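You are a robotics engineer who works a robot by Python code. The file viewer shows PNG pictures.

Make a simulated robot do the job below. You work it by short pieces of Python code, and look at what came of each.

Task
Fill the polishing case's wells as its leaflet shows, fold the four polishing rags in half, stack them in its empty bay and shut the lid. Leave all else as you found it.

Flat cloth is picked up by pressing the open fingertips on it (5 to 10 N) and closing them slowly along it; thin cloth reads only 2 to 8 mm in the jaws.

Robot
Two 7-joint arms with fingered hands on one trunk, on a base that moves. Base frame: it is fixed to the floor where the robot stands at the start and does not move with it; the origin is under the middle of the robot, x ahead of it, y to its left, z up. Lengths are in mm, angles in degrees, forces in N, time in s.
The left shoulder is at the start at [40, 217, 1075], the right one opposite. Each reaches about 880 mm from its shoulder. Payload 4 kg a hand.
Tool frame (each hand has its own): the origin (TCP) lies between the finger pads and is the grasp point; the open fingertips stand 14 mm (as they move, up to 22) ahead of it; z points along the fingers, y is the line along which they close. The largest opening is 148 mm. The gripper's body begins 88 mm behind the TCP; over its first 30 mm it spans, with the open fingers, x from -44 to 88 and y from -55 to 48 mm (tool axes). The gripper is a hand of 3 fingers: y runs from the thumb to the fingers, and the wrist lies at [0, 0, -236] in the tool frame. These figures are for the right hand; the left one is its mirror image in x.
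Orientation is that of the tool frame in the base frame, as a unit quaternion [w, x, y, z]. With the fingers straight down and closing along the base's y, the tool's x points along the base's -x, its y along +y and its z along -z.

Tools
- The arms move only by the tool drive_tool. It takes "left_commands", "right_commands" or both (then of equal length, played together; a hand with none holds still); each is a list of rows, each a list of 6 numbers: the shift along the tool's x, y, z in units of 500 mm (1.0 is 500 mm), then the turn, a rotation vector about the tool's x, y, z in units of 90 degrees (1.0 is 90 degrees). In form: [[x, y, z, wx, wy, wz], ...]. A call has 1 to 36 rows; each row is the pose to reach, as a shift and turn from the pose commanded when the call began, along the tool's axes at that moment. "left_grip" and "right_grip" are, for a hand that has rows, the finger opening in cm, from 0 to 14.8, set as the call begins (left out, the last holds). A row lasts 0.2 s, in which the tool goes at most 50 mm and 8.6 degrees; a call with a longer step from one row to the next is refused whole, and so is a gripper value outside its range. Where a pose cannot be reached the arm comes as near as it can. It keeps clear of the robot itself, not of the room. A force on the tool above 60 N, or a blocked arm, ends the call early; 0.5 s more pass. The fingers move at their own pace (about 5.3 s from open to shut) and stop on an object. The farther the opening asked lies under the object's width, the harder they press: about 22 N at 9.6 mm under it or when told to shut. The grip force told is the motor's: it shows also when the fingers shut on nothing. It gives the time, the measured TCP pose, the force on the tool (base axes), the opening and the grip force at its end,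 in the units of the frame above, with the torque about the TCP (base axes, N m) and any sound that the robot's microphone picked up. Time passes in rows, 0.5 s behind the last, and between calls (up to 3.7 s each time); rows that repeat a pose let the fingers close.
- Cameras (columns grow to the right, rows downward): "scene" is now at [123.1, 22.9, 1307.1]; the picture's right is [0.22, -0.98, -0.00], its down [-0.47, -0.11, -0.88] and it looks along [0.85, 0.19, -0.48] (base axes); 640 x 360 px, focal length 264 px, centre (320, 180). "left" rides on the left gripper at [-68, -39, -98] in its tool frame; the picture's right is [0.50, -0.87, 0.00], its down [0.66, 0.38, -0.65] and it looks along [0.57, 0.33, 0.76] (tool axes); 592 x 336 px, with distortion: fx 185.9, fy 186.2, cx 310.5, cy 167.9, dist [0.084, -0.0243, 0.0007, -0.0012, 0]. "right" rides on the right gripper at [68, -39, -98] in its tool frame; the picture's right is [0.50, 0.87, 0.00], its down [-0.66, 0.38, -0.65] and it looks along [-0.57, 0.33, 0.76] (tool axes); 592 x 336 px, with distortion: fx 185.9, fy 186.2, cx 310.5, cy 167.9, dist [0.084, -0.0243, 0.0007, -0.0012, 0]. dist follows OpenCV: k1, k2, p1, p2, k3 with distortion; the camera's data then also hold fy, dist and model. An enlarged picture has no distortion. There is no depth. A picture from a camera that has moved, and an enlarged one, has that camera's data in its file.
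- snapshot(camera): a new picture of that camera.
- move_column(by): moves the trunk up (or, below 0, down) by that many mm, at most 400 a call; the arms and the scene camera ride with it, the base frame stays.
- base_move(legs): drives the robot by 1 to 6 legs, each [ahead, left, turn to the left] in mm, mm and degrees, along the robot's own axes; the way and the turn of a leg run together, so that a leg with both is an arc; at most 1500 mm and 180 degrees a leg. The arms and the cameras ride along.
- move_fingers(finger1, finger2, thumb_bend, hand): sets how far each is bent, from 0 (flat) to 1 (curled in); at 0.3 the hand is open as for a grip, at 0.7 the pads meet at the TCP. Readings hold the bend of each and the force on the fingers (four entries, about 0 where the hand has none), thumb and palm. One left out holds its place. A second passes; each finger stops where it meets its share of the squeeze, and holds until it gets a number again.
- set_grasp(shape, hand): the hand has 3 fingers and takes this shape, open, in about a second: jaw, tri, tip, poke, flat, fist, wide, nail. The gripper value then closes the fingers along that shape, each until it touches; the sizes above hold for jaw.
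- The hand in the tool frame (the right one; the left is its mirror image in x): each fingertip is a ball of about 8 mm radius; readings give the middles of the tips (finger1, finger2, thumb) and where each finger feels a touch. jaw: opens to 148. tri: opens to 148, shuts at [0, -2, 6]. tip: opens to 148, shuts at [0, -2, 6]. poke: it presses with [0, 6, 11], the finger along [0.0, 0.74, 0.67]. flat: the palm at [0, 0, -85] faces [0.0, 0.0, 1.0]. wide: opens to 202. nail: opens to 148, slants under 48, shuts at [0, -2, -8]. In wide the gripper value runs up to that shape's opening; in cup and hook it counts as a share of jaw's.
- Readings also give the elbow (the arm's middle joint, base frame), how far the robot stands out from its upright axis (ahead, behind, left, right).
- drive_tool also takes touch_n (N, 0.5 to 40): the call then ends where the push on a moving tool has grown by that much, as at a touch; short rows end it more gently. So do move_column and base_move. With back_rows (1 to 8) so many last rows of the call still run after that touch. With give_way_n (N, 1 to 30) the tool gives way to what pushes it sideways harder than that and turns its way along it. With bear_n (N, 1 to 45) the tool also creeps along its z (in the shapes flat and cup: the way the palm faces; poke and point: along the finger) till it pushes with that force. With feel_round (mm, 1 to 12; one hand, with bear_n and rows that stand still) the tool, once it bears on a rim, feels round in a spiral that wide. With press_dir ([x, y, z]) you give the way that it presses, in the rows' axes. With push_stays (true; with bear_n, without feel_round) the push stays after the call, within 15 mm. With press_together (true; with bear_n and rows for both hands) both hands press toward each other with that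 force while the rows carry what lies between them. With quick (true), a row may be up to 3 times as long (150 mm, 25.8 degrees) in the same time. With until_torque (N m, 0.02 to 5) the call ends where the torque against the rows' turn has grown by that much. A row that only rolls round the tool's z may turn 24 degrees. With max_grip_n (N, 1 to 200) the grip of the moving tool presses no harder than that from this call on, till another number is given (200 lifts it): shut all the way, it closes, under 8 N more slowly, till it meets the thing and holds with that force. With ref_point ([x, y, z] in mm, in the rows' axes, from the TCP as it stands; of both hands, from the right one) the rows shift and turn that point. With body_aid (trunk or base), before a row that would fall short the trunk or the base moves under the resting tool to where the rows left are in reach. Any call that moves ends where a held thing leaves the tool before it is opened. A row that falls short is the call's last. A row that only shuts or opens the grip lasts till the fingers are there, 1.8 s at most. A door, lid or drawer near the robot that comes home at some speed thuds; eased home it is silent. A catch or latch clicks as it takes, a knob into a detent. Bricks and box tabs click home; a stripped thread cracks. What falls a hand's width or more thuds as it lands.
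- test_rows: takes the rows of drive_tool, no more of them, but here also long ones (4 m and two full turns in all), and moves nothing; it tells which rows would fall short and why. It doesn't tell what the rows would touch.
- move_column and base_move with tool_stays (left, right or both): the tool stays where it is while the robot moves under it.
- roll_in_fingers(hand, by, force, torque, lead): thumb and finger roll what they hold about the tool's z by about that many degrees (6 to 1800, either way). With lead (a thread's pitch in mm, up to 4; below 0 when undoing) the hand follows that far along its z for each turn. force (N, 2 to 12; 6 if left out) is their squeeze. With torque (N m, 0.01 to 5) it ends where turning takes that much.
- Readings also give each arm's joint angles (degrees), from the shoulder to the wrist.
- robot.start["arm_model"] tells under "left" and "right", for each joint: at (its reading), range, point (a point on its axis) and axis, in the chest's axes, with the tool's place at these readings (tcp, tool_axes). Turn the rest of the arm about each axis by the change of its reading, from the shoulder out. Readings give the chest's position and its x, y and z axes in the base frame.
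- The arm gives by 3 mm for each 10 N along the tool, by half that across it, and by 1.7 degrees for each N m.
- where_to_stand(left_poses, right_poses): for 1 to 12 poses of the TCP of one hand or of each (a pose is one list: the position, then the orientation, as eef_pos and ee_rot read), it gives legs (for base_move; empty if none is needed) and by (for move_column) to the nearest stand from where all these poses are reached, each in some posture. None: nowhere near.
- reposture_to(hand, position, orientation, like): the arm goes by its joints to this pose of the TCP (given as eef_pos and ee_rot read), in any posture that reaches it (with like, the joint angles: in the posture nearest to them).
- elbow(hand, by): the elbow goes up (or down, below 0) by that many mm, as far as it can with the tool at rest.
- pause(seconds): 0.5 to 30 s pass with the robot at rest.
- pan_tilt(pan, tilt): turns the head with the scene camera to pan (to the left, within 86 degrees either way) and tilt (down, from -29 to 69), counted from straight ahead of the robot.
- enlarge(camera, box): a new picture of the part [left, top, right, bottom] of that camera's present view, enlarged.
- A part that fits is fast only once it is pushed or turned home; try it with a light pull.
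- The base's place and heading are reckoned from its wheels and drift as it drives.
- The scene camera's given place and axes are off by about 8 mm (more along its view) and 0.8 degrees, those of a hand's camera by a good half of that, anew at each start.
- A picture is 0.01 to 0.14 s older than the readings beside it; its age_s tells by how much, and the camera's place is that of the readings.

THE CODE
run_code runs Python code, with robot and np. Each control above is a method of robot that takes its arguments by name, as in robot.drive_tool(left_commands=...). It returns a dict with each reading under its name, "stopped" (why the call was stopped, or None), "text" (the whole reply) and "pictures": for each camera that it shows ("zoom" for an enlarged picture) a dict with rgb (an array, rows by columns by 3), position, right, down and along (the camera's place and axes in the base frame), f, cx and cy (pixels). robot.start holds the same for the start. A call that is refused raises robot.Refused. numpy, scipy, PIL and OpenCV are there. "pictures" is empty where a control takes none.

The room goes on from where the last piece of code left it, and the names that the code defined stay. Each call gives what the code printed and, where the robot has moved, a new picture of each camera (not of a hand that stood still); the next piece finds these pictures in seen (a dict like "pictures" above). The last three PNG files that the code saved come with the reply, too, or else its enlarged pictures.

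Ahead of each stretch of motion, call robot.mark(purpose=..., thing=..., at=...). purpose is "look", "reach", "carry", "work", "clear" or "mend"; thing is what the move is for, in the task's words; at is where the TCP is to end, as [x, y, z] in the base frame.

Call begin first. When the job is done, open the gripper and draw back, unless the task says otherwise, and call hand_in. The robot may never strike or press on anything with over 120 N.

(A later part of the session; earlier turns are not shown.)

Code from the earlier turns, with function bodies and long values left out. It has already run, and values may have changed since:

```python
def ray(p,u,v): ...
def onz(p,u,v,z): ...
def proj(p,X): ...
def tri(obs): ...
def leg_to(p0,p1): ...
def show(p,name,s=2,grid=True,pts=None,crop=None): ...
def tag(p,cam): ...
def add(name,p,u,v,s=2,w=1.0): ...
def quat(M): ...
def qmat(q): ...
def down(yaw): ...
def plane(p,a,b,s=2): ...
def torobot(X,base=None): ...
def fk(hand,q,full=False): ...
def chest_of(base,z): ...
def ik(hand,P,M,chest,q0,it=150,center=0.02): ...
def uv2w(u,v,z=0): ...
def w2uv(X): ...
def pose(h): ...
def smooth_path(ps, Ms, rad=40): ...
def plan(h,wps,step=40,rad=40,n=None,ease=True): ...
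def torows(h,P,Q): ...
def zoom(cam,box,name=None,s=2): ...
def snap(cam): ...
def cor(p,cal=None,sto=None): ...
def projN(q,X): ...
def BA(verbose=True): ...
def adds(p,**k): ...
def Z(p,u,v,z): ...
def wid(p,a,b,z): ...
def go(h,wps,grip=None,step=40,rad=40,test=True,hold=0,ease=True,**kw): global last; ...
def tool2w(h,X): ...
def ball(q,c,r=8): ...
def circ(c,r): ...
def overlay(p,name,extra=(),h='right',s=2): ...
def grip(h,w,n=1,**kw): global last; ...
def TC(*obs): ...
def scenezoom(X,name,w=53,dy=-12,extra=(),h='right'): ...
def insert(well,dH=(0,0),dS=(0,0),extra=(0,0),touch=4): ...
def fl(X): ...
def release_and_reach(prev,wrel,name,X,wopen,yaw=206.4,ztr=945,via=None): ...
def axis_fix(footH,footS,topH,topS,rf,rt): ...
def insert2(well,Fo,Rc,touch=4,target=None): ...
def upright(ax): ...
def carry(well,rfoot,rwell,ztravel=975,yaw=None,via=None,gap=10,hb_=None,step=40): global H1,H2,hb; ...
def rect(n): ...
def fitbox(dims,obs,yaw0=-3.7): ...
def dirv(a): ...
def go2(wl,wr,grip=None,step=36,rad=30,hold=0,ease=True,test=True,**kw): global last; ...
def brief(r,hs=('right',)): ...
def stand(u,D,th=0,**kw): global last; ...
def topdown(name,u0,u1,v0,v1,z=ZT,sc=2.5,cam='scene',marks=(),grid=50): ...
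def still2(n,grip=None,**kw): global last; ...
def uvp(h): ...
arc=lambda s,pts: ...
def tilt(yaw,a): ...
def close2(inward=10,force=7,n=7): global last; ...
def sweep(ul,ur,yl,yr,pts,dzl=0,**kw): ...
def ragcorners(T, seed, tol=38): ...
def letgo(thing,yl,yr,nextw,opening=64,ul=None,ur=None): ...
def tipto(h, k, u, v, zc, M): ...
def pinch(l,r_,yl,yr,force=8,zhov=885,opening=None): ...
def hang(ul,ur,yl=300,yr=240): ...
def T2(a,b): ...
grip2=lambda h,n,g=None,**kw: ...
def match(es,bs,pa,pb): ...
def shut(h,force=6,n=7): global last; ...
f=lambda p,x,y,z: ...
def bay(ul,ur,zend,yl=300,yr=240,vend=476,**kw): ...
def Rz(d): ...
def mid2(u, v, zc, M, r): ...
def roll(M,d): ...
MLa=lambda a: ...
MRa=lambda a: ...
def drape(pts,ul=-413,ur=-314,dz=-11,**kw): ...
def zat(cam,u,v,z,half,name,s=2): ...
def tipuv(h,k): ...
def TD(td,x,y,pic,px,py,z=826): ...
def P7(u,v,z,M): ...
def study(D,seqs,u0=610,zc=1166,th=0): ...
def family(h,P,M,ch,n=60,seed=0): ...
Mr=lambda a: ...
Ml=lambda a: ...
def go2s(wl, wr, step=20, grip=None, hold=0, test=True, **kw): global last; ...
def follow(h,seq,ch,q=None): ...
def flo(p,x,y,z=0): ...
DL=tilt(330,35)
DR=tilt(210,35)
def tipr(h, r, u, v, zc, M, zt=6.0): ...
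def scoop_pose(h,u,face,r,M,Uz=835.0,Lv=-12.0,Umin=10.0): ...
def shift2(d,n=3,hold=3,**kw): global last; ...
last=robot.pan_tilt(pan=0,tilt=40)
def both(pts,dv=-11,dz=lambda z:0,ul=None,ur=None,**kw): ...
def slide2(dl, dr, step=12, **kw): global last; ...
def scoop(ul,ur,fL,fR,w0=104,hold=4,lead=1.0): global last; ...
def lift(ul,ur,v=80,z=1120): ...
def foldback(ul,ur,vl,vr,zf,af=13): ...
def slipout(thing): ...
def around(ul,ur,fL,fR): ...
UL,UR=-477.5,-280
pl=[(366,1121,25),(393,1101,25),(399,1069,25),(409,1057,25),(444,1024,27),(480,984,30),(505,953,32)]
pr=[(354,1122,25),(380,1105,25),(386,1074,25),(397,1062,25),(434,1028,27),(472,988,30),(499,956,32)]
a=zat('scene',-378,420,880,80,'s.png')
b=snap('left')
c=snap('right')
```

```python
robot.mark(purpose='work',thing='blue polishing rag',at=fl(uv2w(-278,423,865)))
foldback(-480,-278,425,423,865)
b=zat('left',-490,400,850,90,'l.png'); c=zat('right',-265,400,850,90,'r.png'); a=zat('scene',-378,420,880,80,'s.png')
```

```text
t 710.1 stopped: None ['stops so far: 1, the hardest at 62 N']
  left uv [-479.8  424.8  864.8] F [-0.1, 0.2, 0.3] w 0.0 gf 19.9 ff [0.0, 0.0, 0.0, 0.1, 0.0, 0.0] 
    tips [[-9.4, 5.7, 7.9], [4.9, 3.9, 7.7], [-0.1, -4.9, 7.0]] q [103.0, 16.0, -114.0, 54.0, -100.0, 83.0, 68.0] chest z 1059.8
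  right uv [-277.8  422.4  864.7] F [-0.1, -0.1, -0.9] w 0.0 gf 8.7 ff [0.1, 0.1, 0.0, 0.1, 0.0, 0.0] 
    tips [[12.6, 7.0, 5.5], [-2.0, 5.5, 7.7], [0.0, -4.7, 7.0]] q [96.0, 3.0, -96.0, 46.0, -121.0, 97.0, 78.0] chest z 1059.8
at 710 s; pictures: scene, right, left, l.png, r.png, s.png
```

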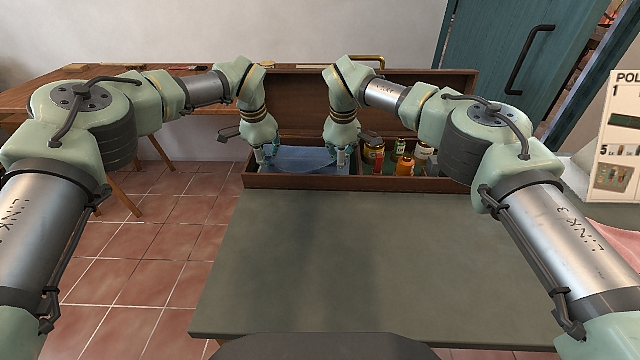

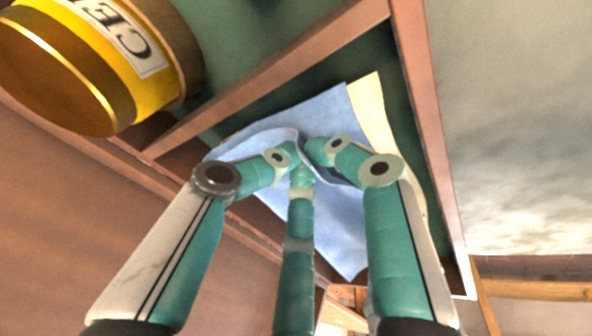

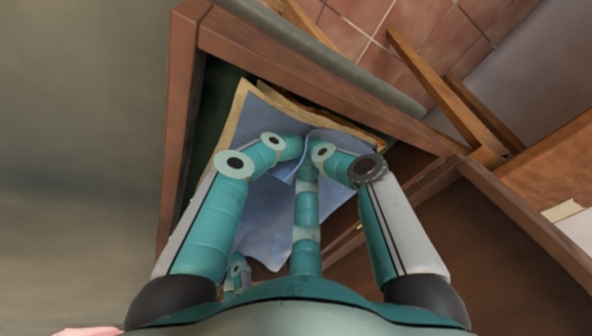

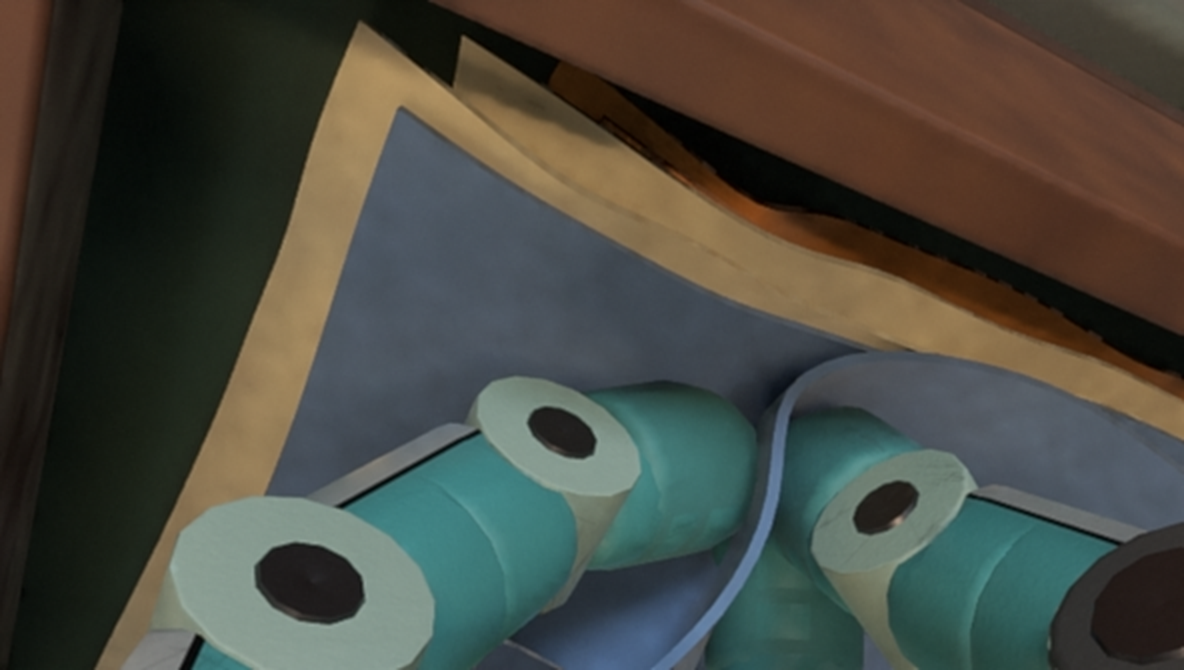

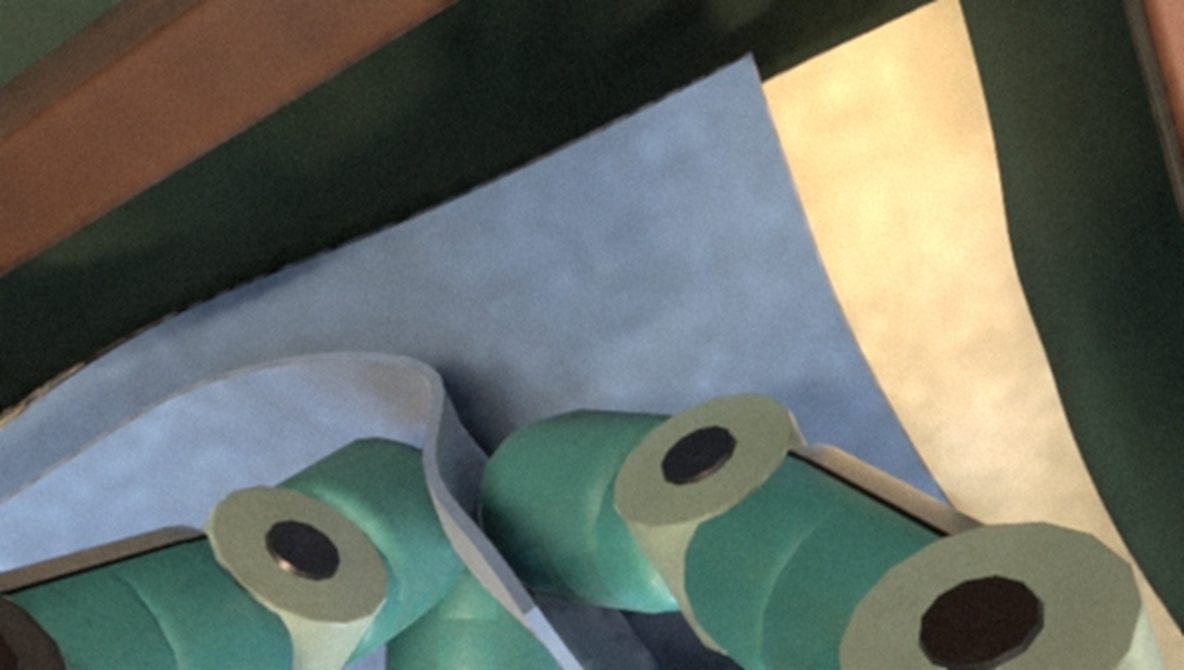

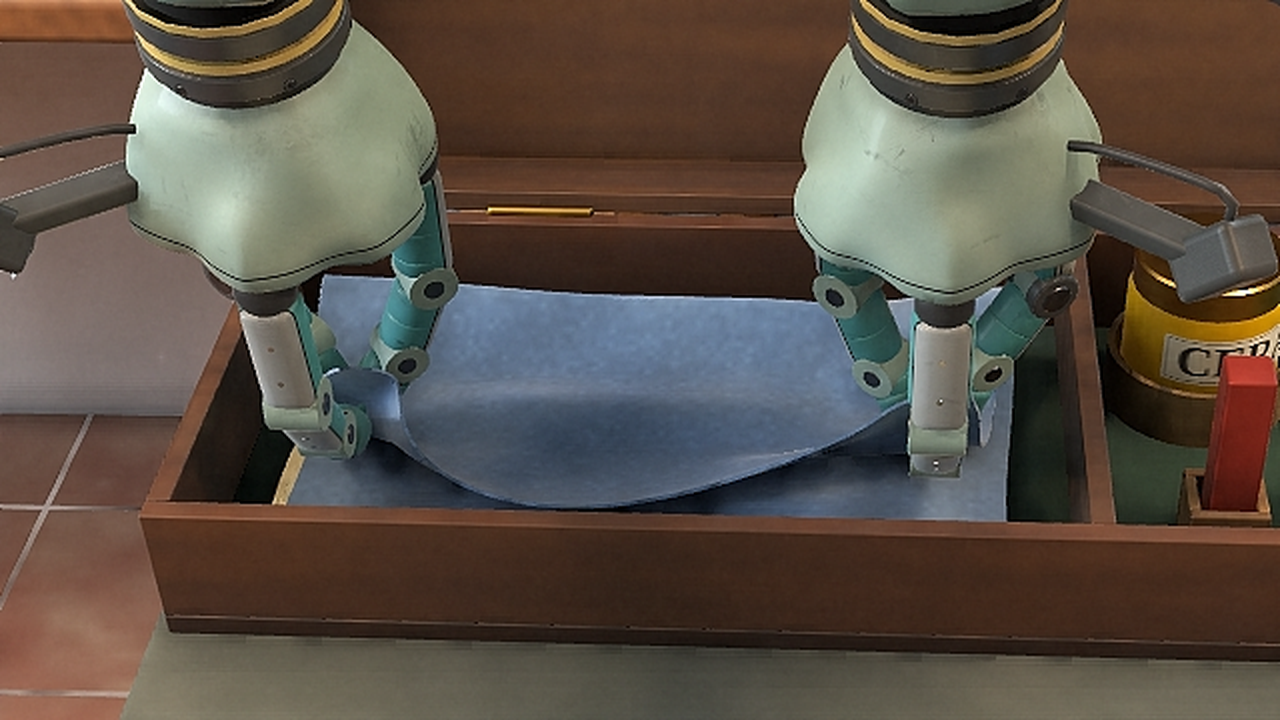

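```python
for z in (845,855,865): print(z,f(a,580,507,z),f(a,322,276,z),f(a,1005,290,z))
print(f(b,400,107,840),f(c,752,54,840))
b=zoom('left',[200,120,380,222],'l.png'); c=zoom('right',[250,110,430,212],'r.png')
```

```text
845 [-396.6  384.6  845. ] [-511.4  522.5  845. ] [-250.4  519.3  845. ]
855 [-394.5  372.2  855. ] [-506.7  507.   855. ] [-251.7  503.9  855. ]
865 [-392.5  359.9  865. ] [-502.   491.5  865. ] [-252.9  488.5  865. ]
[-500.3  379.3  840. ] [-252.8  379.6  840. ]
at 710 s; pictures: l.png, r.png
```

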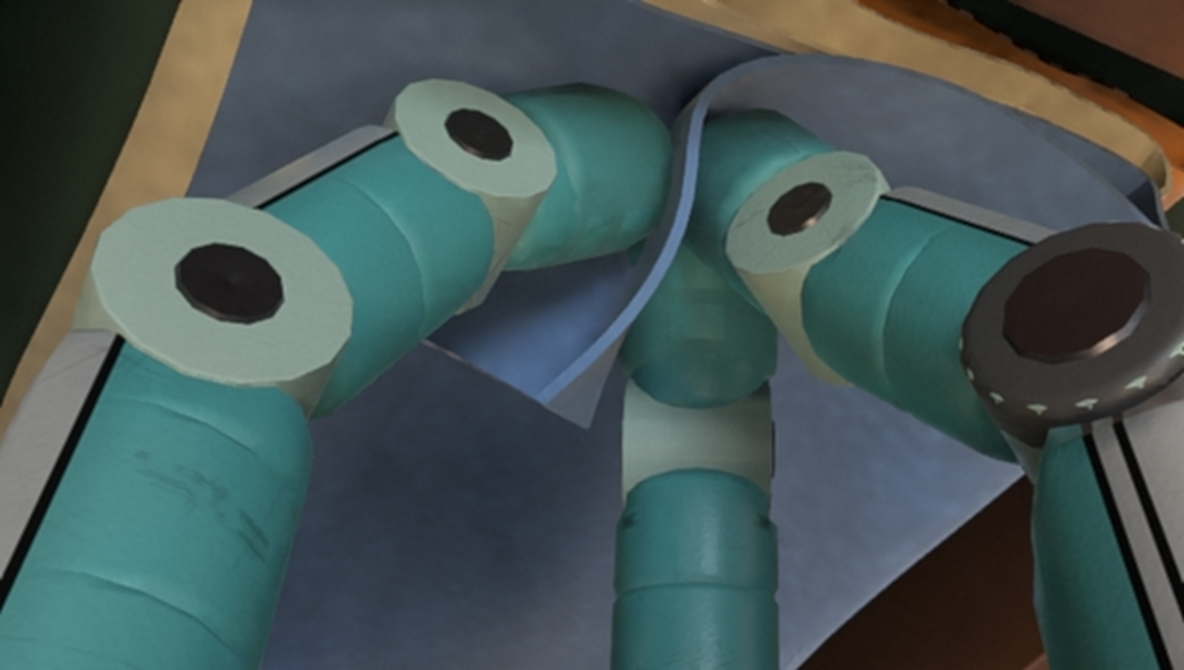

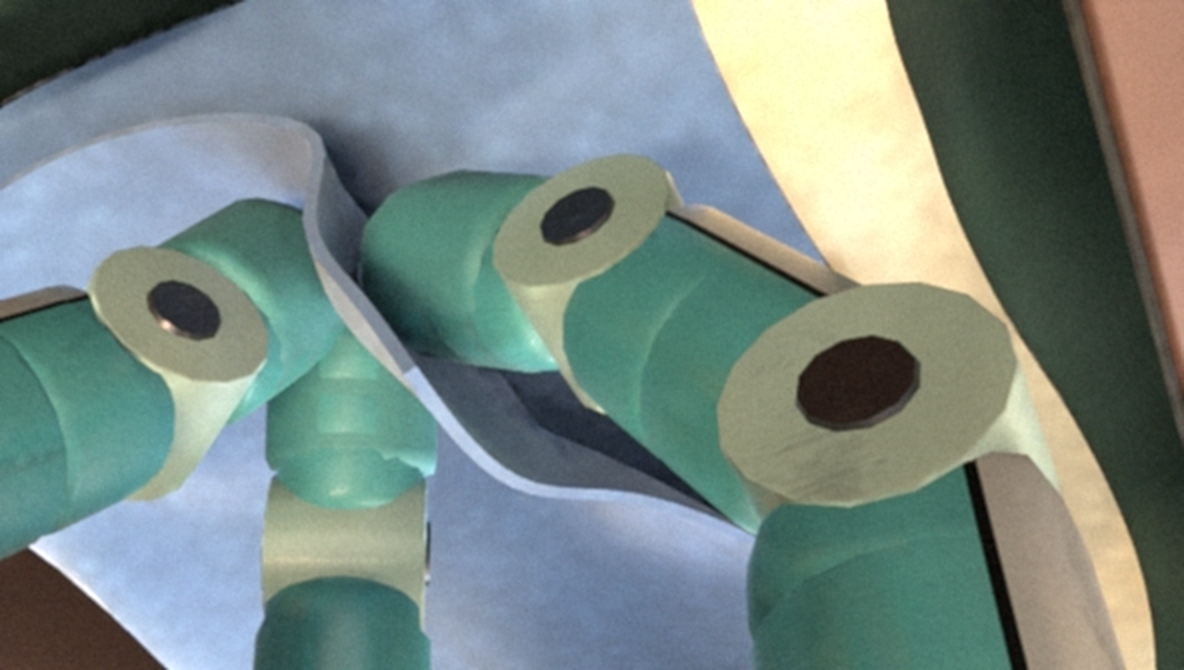

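```python
slipout('blue polishing rag')
b=zat('left',-470,430,850,130,'l.png'); c=zat('right',-285,430,850,130,'r.png'); a=zat('scene',-378,420,880,80,'s.png')
```

```text
t 712.7 stopped: None ['stops so far: 1, the hardest at 62 N']
  left uv [-478.1  392.9  960.2] F [0.1, -0.5, -0.3] w 22.2 gf 0.1 ff [0.0, 0.0, 0.0, 0.1, 0.0, 0.0] 
    tips [[-16.6, 10.4, 6.6], [16.8, 9.9, 6.9], [0.7, -19.1, 6.6]] q [114.0, 18.0, -114.0, 59.0, -98.0, 94.0, 65.0] chest z 1059.7
  right uv [-277.5  389.4  959.1] F [-0.6, 0.2, -1.3] w 23.8 gf 0.1 ff [0.0, 0.0, 0.0, 0.1, 0.0, 0.0] 
    tips [[16.9, 9.4, 6.2], [-16.1, 10.0, 6.5], [-0.8, -19.5, 6.5]] q [106.0, 6.0, -96.0, 54.0, -118.0, 107.0, 77.0] chest z 1059.7
at 713 s; pictures: scene, right, left, l.png, r.png, s.png
```

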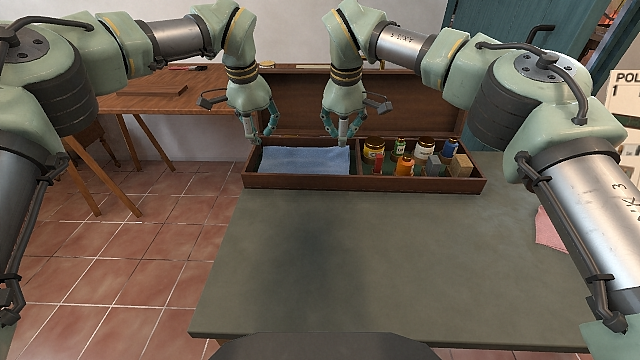

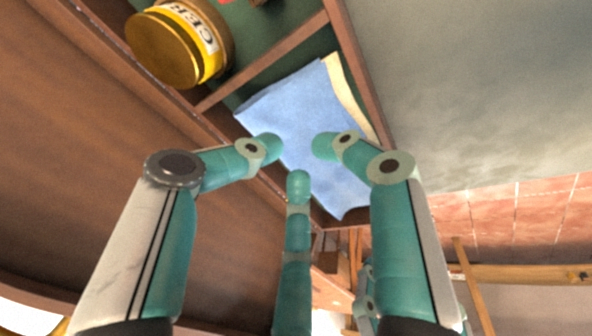

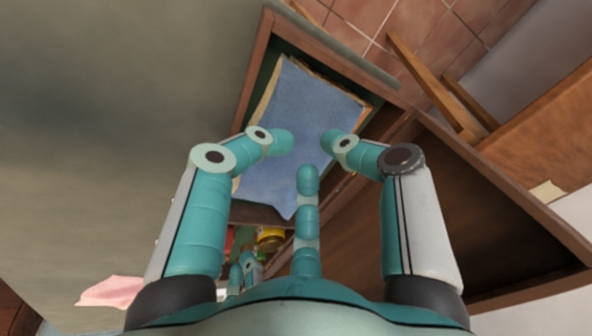

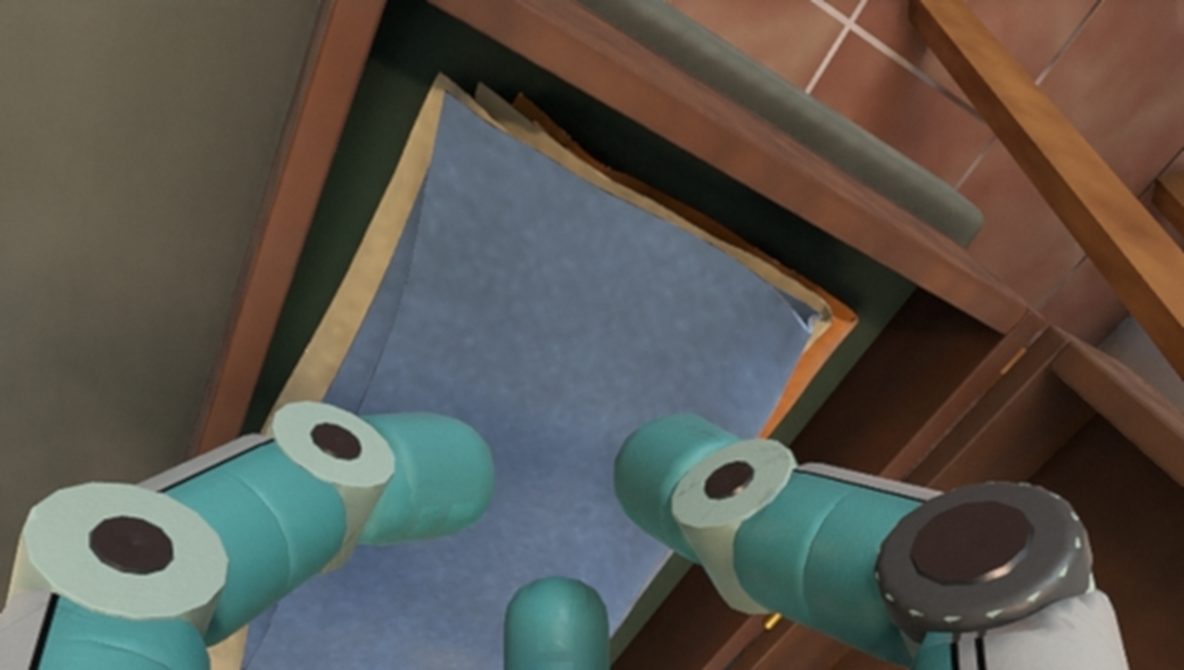

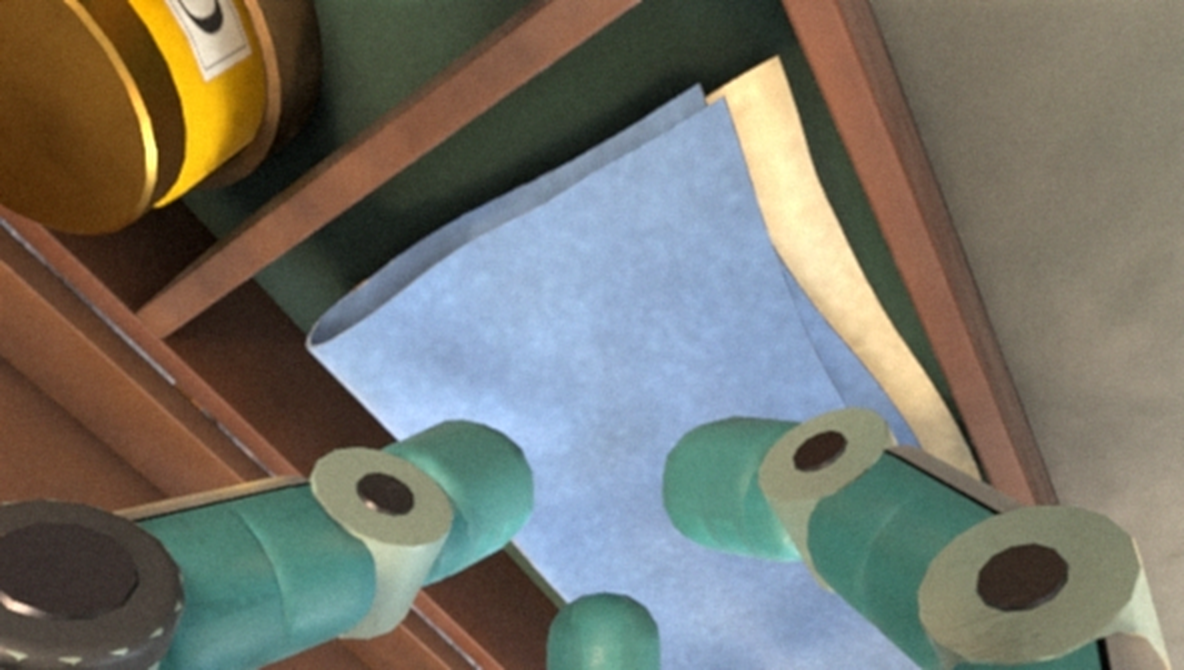

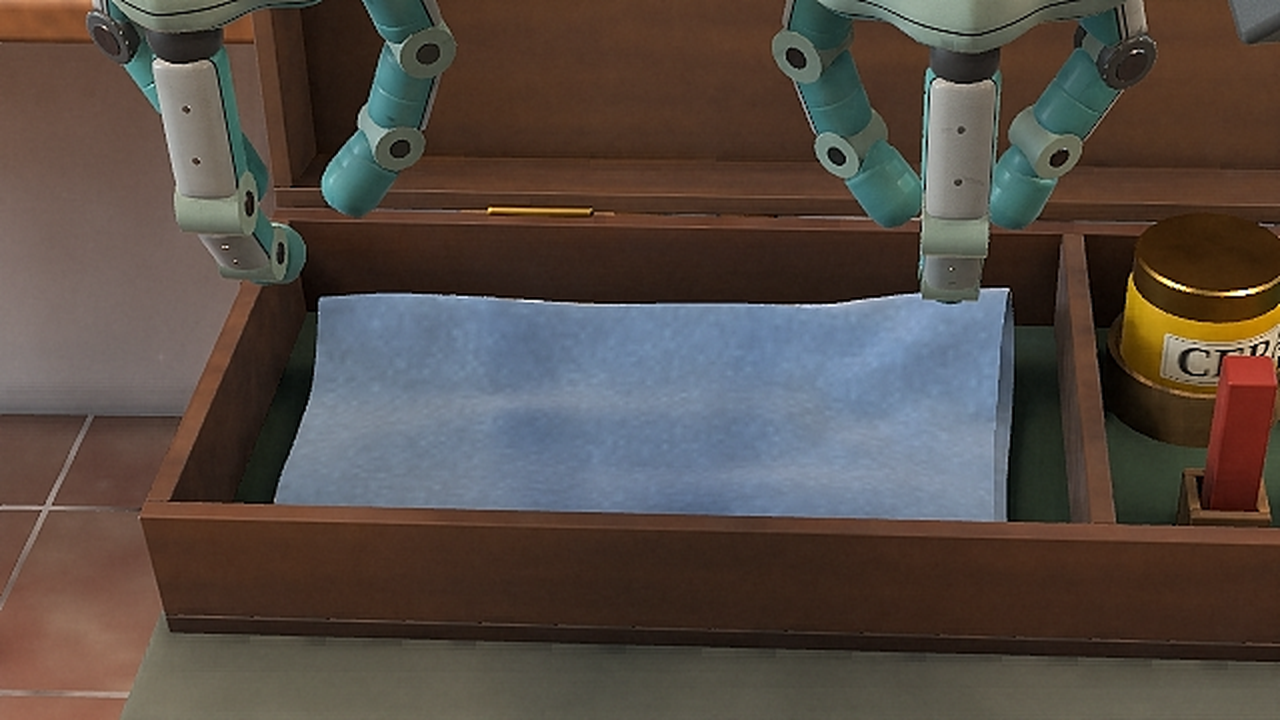

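```python
print('crease',T2((b,810,330),(a,318,297)),T2((c,310,345),(a,1008,290)))
print('top corners',f(b,444,92,843),f(c,724,98,843),'lower R',f(c,699,85,840))
robot.mark(purpose='reach',thing='pink polishing rag',at=fl(uv2w(317,160,960)))
stand(295,495)
brief(last,('left','right'))
td=topdown('s.png',50,500,-40,360,z=824,sc=2.5)
```

```text
crease (array([-498.8,  472.8,  868.9]), ([0.6, 0.6],)) (array([-251.7,  489.4,  864.5]), ([0.1, 0.1],))
top corners [-502.6  375.6  843. ] [-258.   375.6  843. ] lower R [-253.9  379.8  840. ]
base None [ 320.1 -495.7] heading off 0.2
t 716.4 stopped: None ['stops so far: 1, the hardest at 62 N']
  left uv [159.4 170.4 959.2] F [0.2, -0.5, 0.2] w 22.2 gf 0.0 ff [0.0, 0.1, 0.0, 0.0, 0.1, 0.0] 
    tips [[-16.6, 10.4, 6.6], [16.8, 9.9, 6.9], [0.7, -19.1, 6.6]] q [113.0, 18.0, -114.0, 59.0, -98.0, 94.0, 65.0] chest z 1059.7
  right uv [359.6 160.8 958.7] F [0.0, -0.3, -1.2] w 23.8 gf 0.0 ff [0.0, 0.0, 0.0, 0.0, 0.0, 0.0] 
    tips [[16.9, 9.4, 6.2], [-16.1, 10.0, 6.5], [-0.8, -19.5, 6.5]] q [106.0, 6.0, -96.0, 54.0, -118.0, 107.0, 77.0] chest z 1059.7
at 716 s; pictures: scene, right, left, s.png
```

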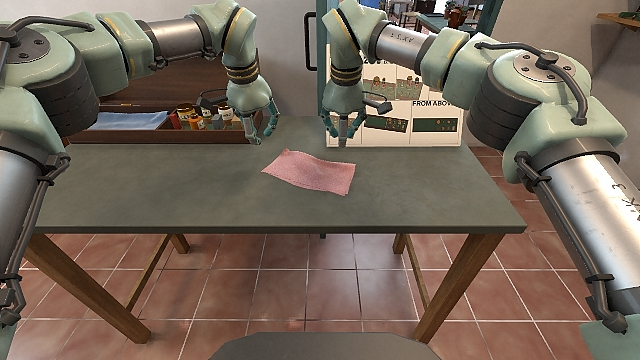

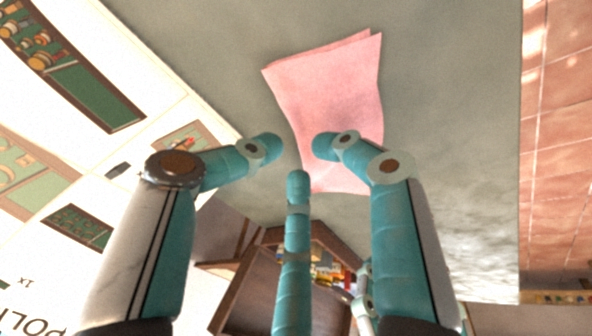

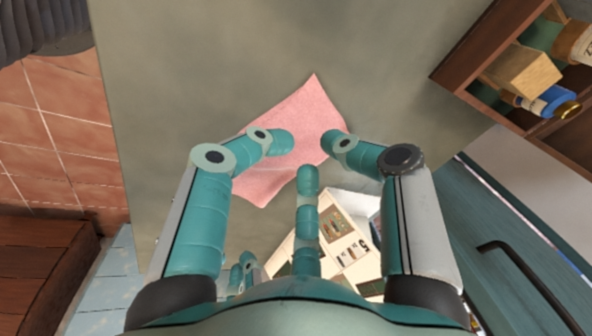

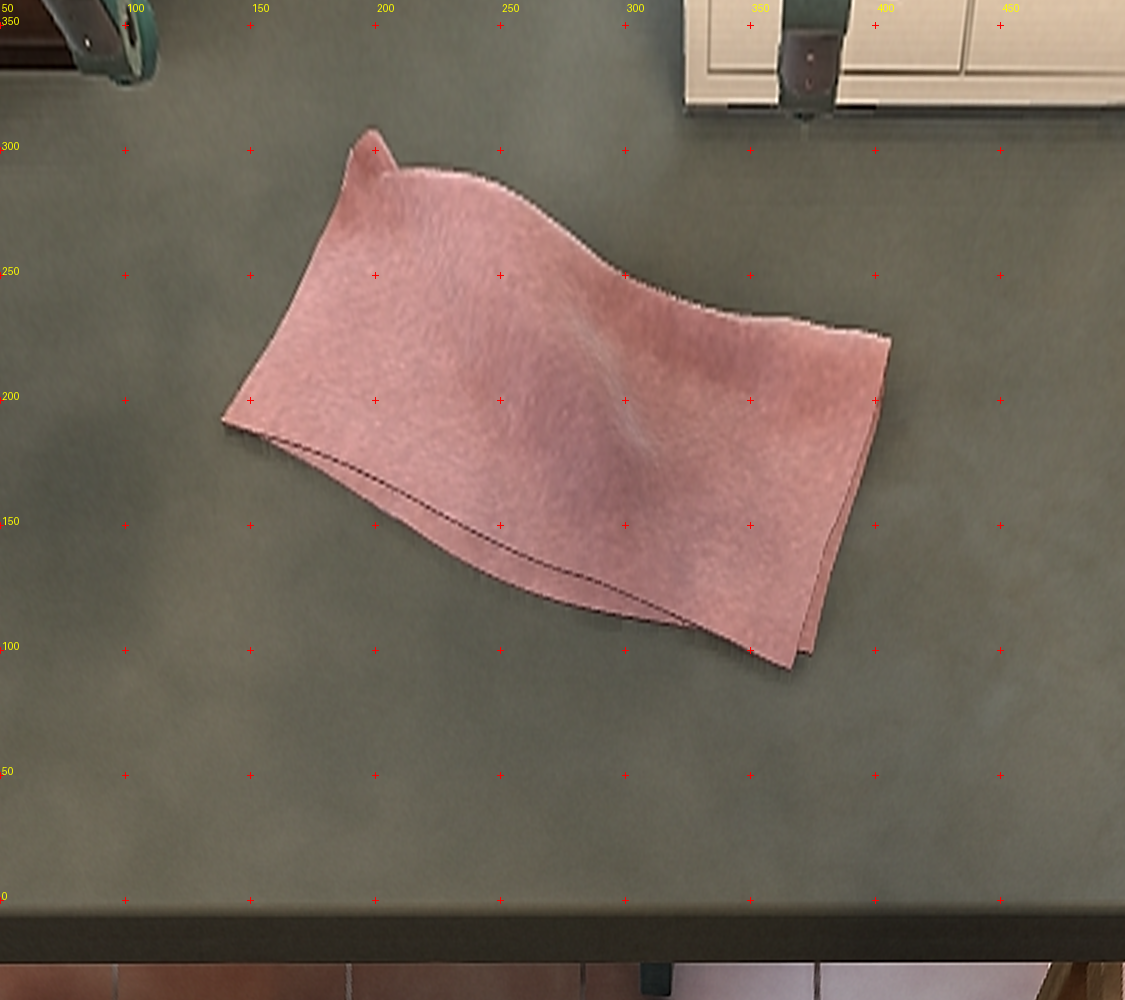

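```python
b=zat('left',150,190,824,60,'l.png'); c=zat('right',365,100,824,60,'r.png')
b0=snap('left'); c0=snap('right')
print(f(b0,628,146,823),f(c0,762,66,823))
```

```text
[138.9 195.2 823. ] [366.6  96.7 823. ]
at 716 s; pictures: l.png, r.png
```

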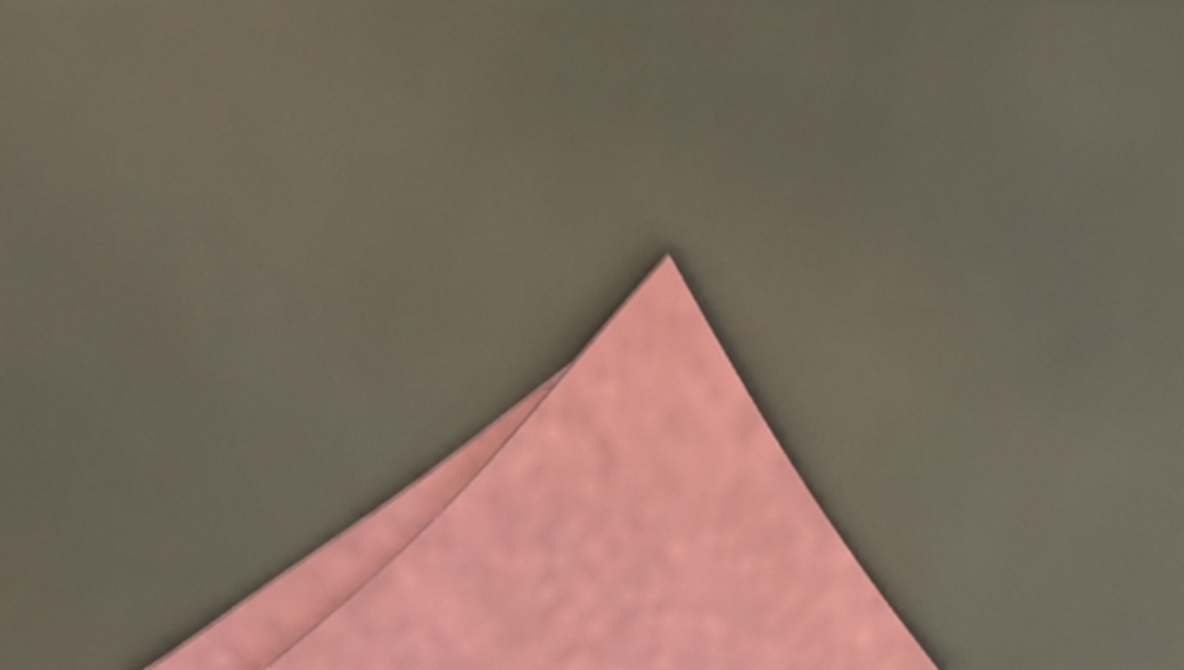

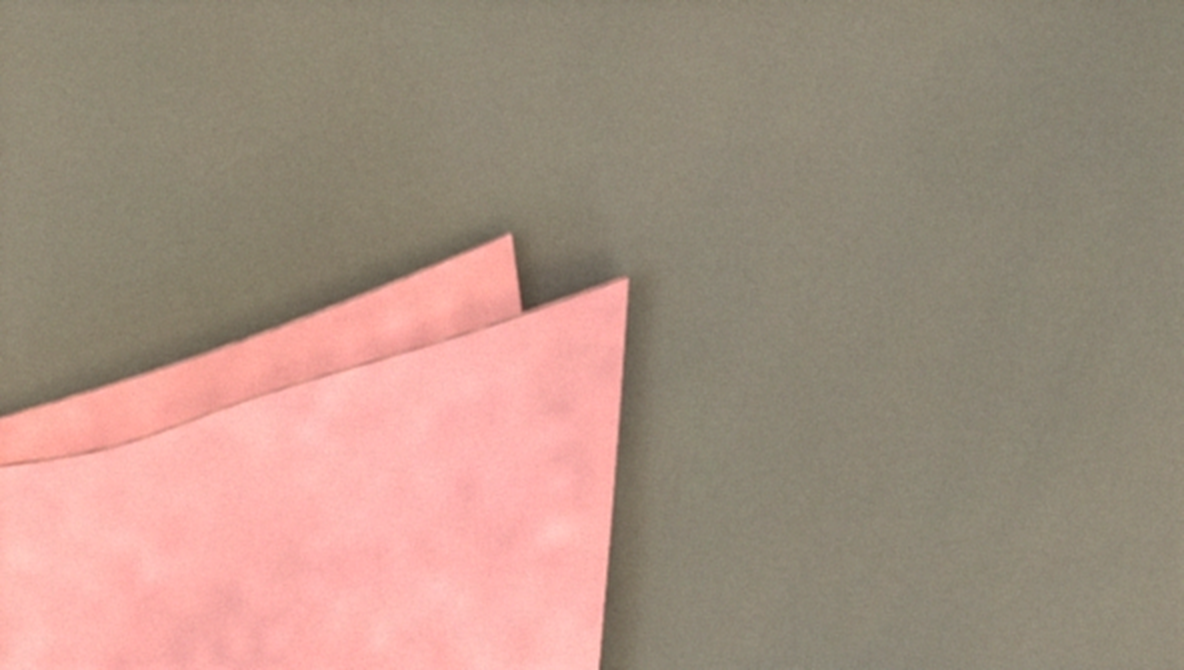

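```python
robot.mark(purpose='reach',thing='pink polishing rag',at=fl(tipr('right',60,359.5,136,828.6,DR)[0]))
go2s([tipr('left',60,172,216.5,z,DL) for z in (868,850)],[tipr('right',60,359.5,136,z,DR) for z in (868,850)],step=9,grip=104,hold=4)
go2s([tipr('left',60,172,216.5,828.6,DL)],[tipr('right',60,359.5,136,828.8,DR)],step=8,hold=1)
print([tipuv(h,0) for h in ('left','right')])
b=zat('left',160,200,824,70,'l.png'); c=zat('right',362,120,824,70,'r.png')
```

```text
t 721.0 stopped: None ['stops so far: 1, the hardest at 62 N']
  left uv [172.6 261.9 890.1] F [0.8, 0.1, 0.0] w 101.4 gf 0.1 ff [0.1, 0.1, 0.0, 0.0, 0.0, 0.0] 
    tips [[-52.4, 29.9, 6.0], [52.4, 29.2, 5.7], [-0.7, -59.7, 6.1]] q [103.0, 18.0, -113.0, 63.0, -115.0, 64.0, 94.0] chest z 1059.8
  right uv [360.6 181.7 889.9] F [0.0, -1.5, -1.3] w 101.8 gf 0.1 ff [0.1, 0.1, 0.0, 0.0, 0.0, 0.0] 
    tips [[52.1, 29.7, 5.3], [-51.7, 29.3, 5.1], [0.0, -59.7, 6.2]] q [97.0, 16.0, -96.0, 83.0, -142.0, 87.0, 107.0] chest z 1059.8
t 722.6 stopped: None ['stops so far: 1, the hardest at 62 N']
  left uv [172.3 261.1 868.9] F [0.3, 0.4, 2.5] w 102.9 gf 0.0 ff [0.0, 0.0, 0.0, 0.0, 0.1, 0.0] 
    tips [[-50.5, 30.0, 5.8], [52.4, 29.2, 5.7], [-0.7, -59.7, 6.1]] q [101.0, 18.0, -113.0, 63.0, -116.0, 62.0, 96.0] chest z 1059.8
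  right uv [358.8 181.  869.2] F [0.1, -2.2, 1.4] w 101.3 gf 0.1 ff [0.1, 0.1, 0.0, 0.0, 0.0, 0.0] 
    tips [[50.6, 29.8, 6.6], [-51.7, 29.3, 5.1], [0.0, -59.7, 6.2]] q [95.0, 15.0, -97.0, 82.0, -143.0, 86.0, 108.0] chest z 1059.8
[array([173.4, 216.2, 830.6]), array([358.5, 136.5, 830.3])]
at 723 s; pictures: scene, right, left, l.png, r.png
```

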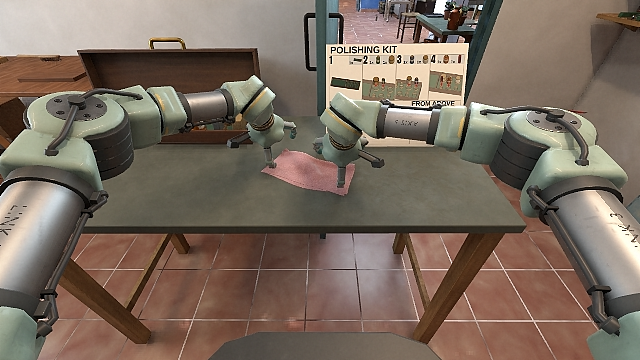

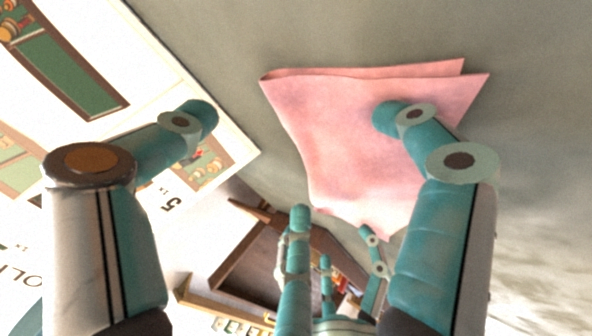

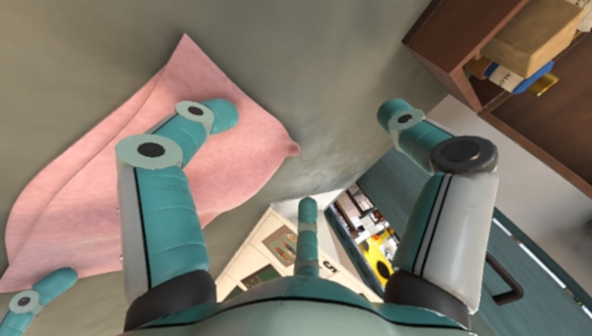

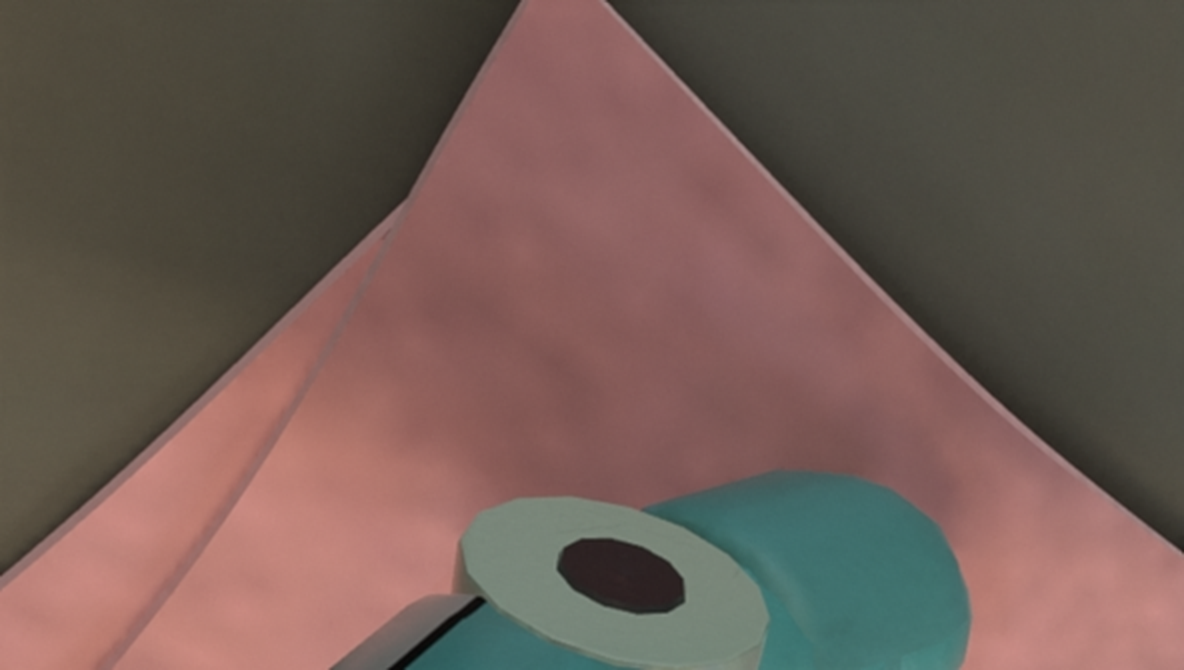

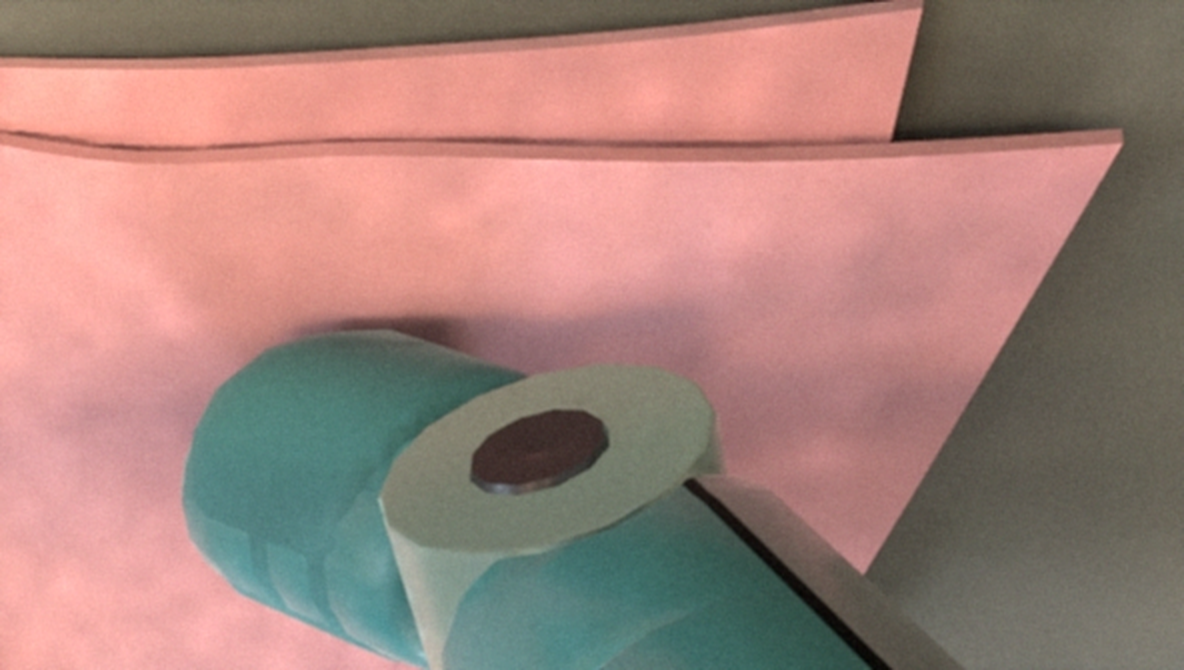

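```python
robot.mark(purpose='work',thing='pink polishing rag',at=fl(tipr('right',60,369,12,828.5,DR)[0]))
slide2((-5,-207,-0.4),(9.5,-126,-0.6),step=14)
b=zat('left',160,0,822,80,'l.png'); c=zat('right',375,0,822,80,'r.png')
td=topdown('s.png',50,500,-70,300,z=820,sc=2.5)
```

```text
t 726.3 stopped: None ['stops so far: 1, the hardest at 62 N']
  left uv [167.4  55.6 868.3] F [0.4, 3.9, 4.6] w 103.2 gf 0.0 ff [0.0, 0.0, 0.0, 0.0, 0.0, 0.0] 
    tips [[-50.6, 30.3, 5.4], [52.4, 29.2, 5.7], [-0.7, -59.7, 6.1]] q [112.0, 34.0, -119.0, 121.0, -142.0, 78.0, 134.0] chest z 1059.0
  right uv [367.8  56.7 868.9] F [-0.6, 1.9, 3.0] w 103.4 gf 0.1 ff [0.0, 0.0, 0.0, 0.0, 0.1, 0.1] 
    tips [[50.6, 29.8, 6.6], [-51.7, 29.3, 5.1], [0.0, -59.7, 6.2]] q [98.0, 22.0, -100.0, 114.0, -152.0, 100.0, 125.0] chest z 1059.0
[array([168.8,  10.4, 830. ]), array([367.5,  12.5, 829.7])]
at 726 s; pictures: scene, right, left, l.png, r.png, s.png
```

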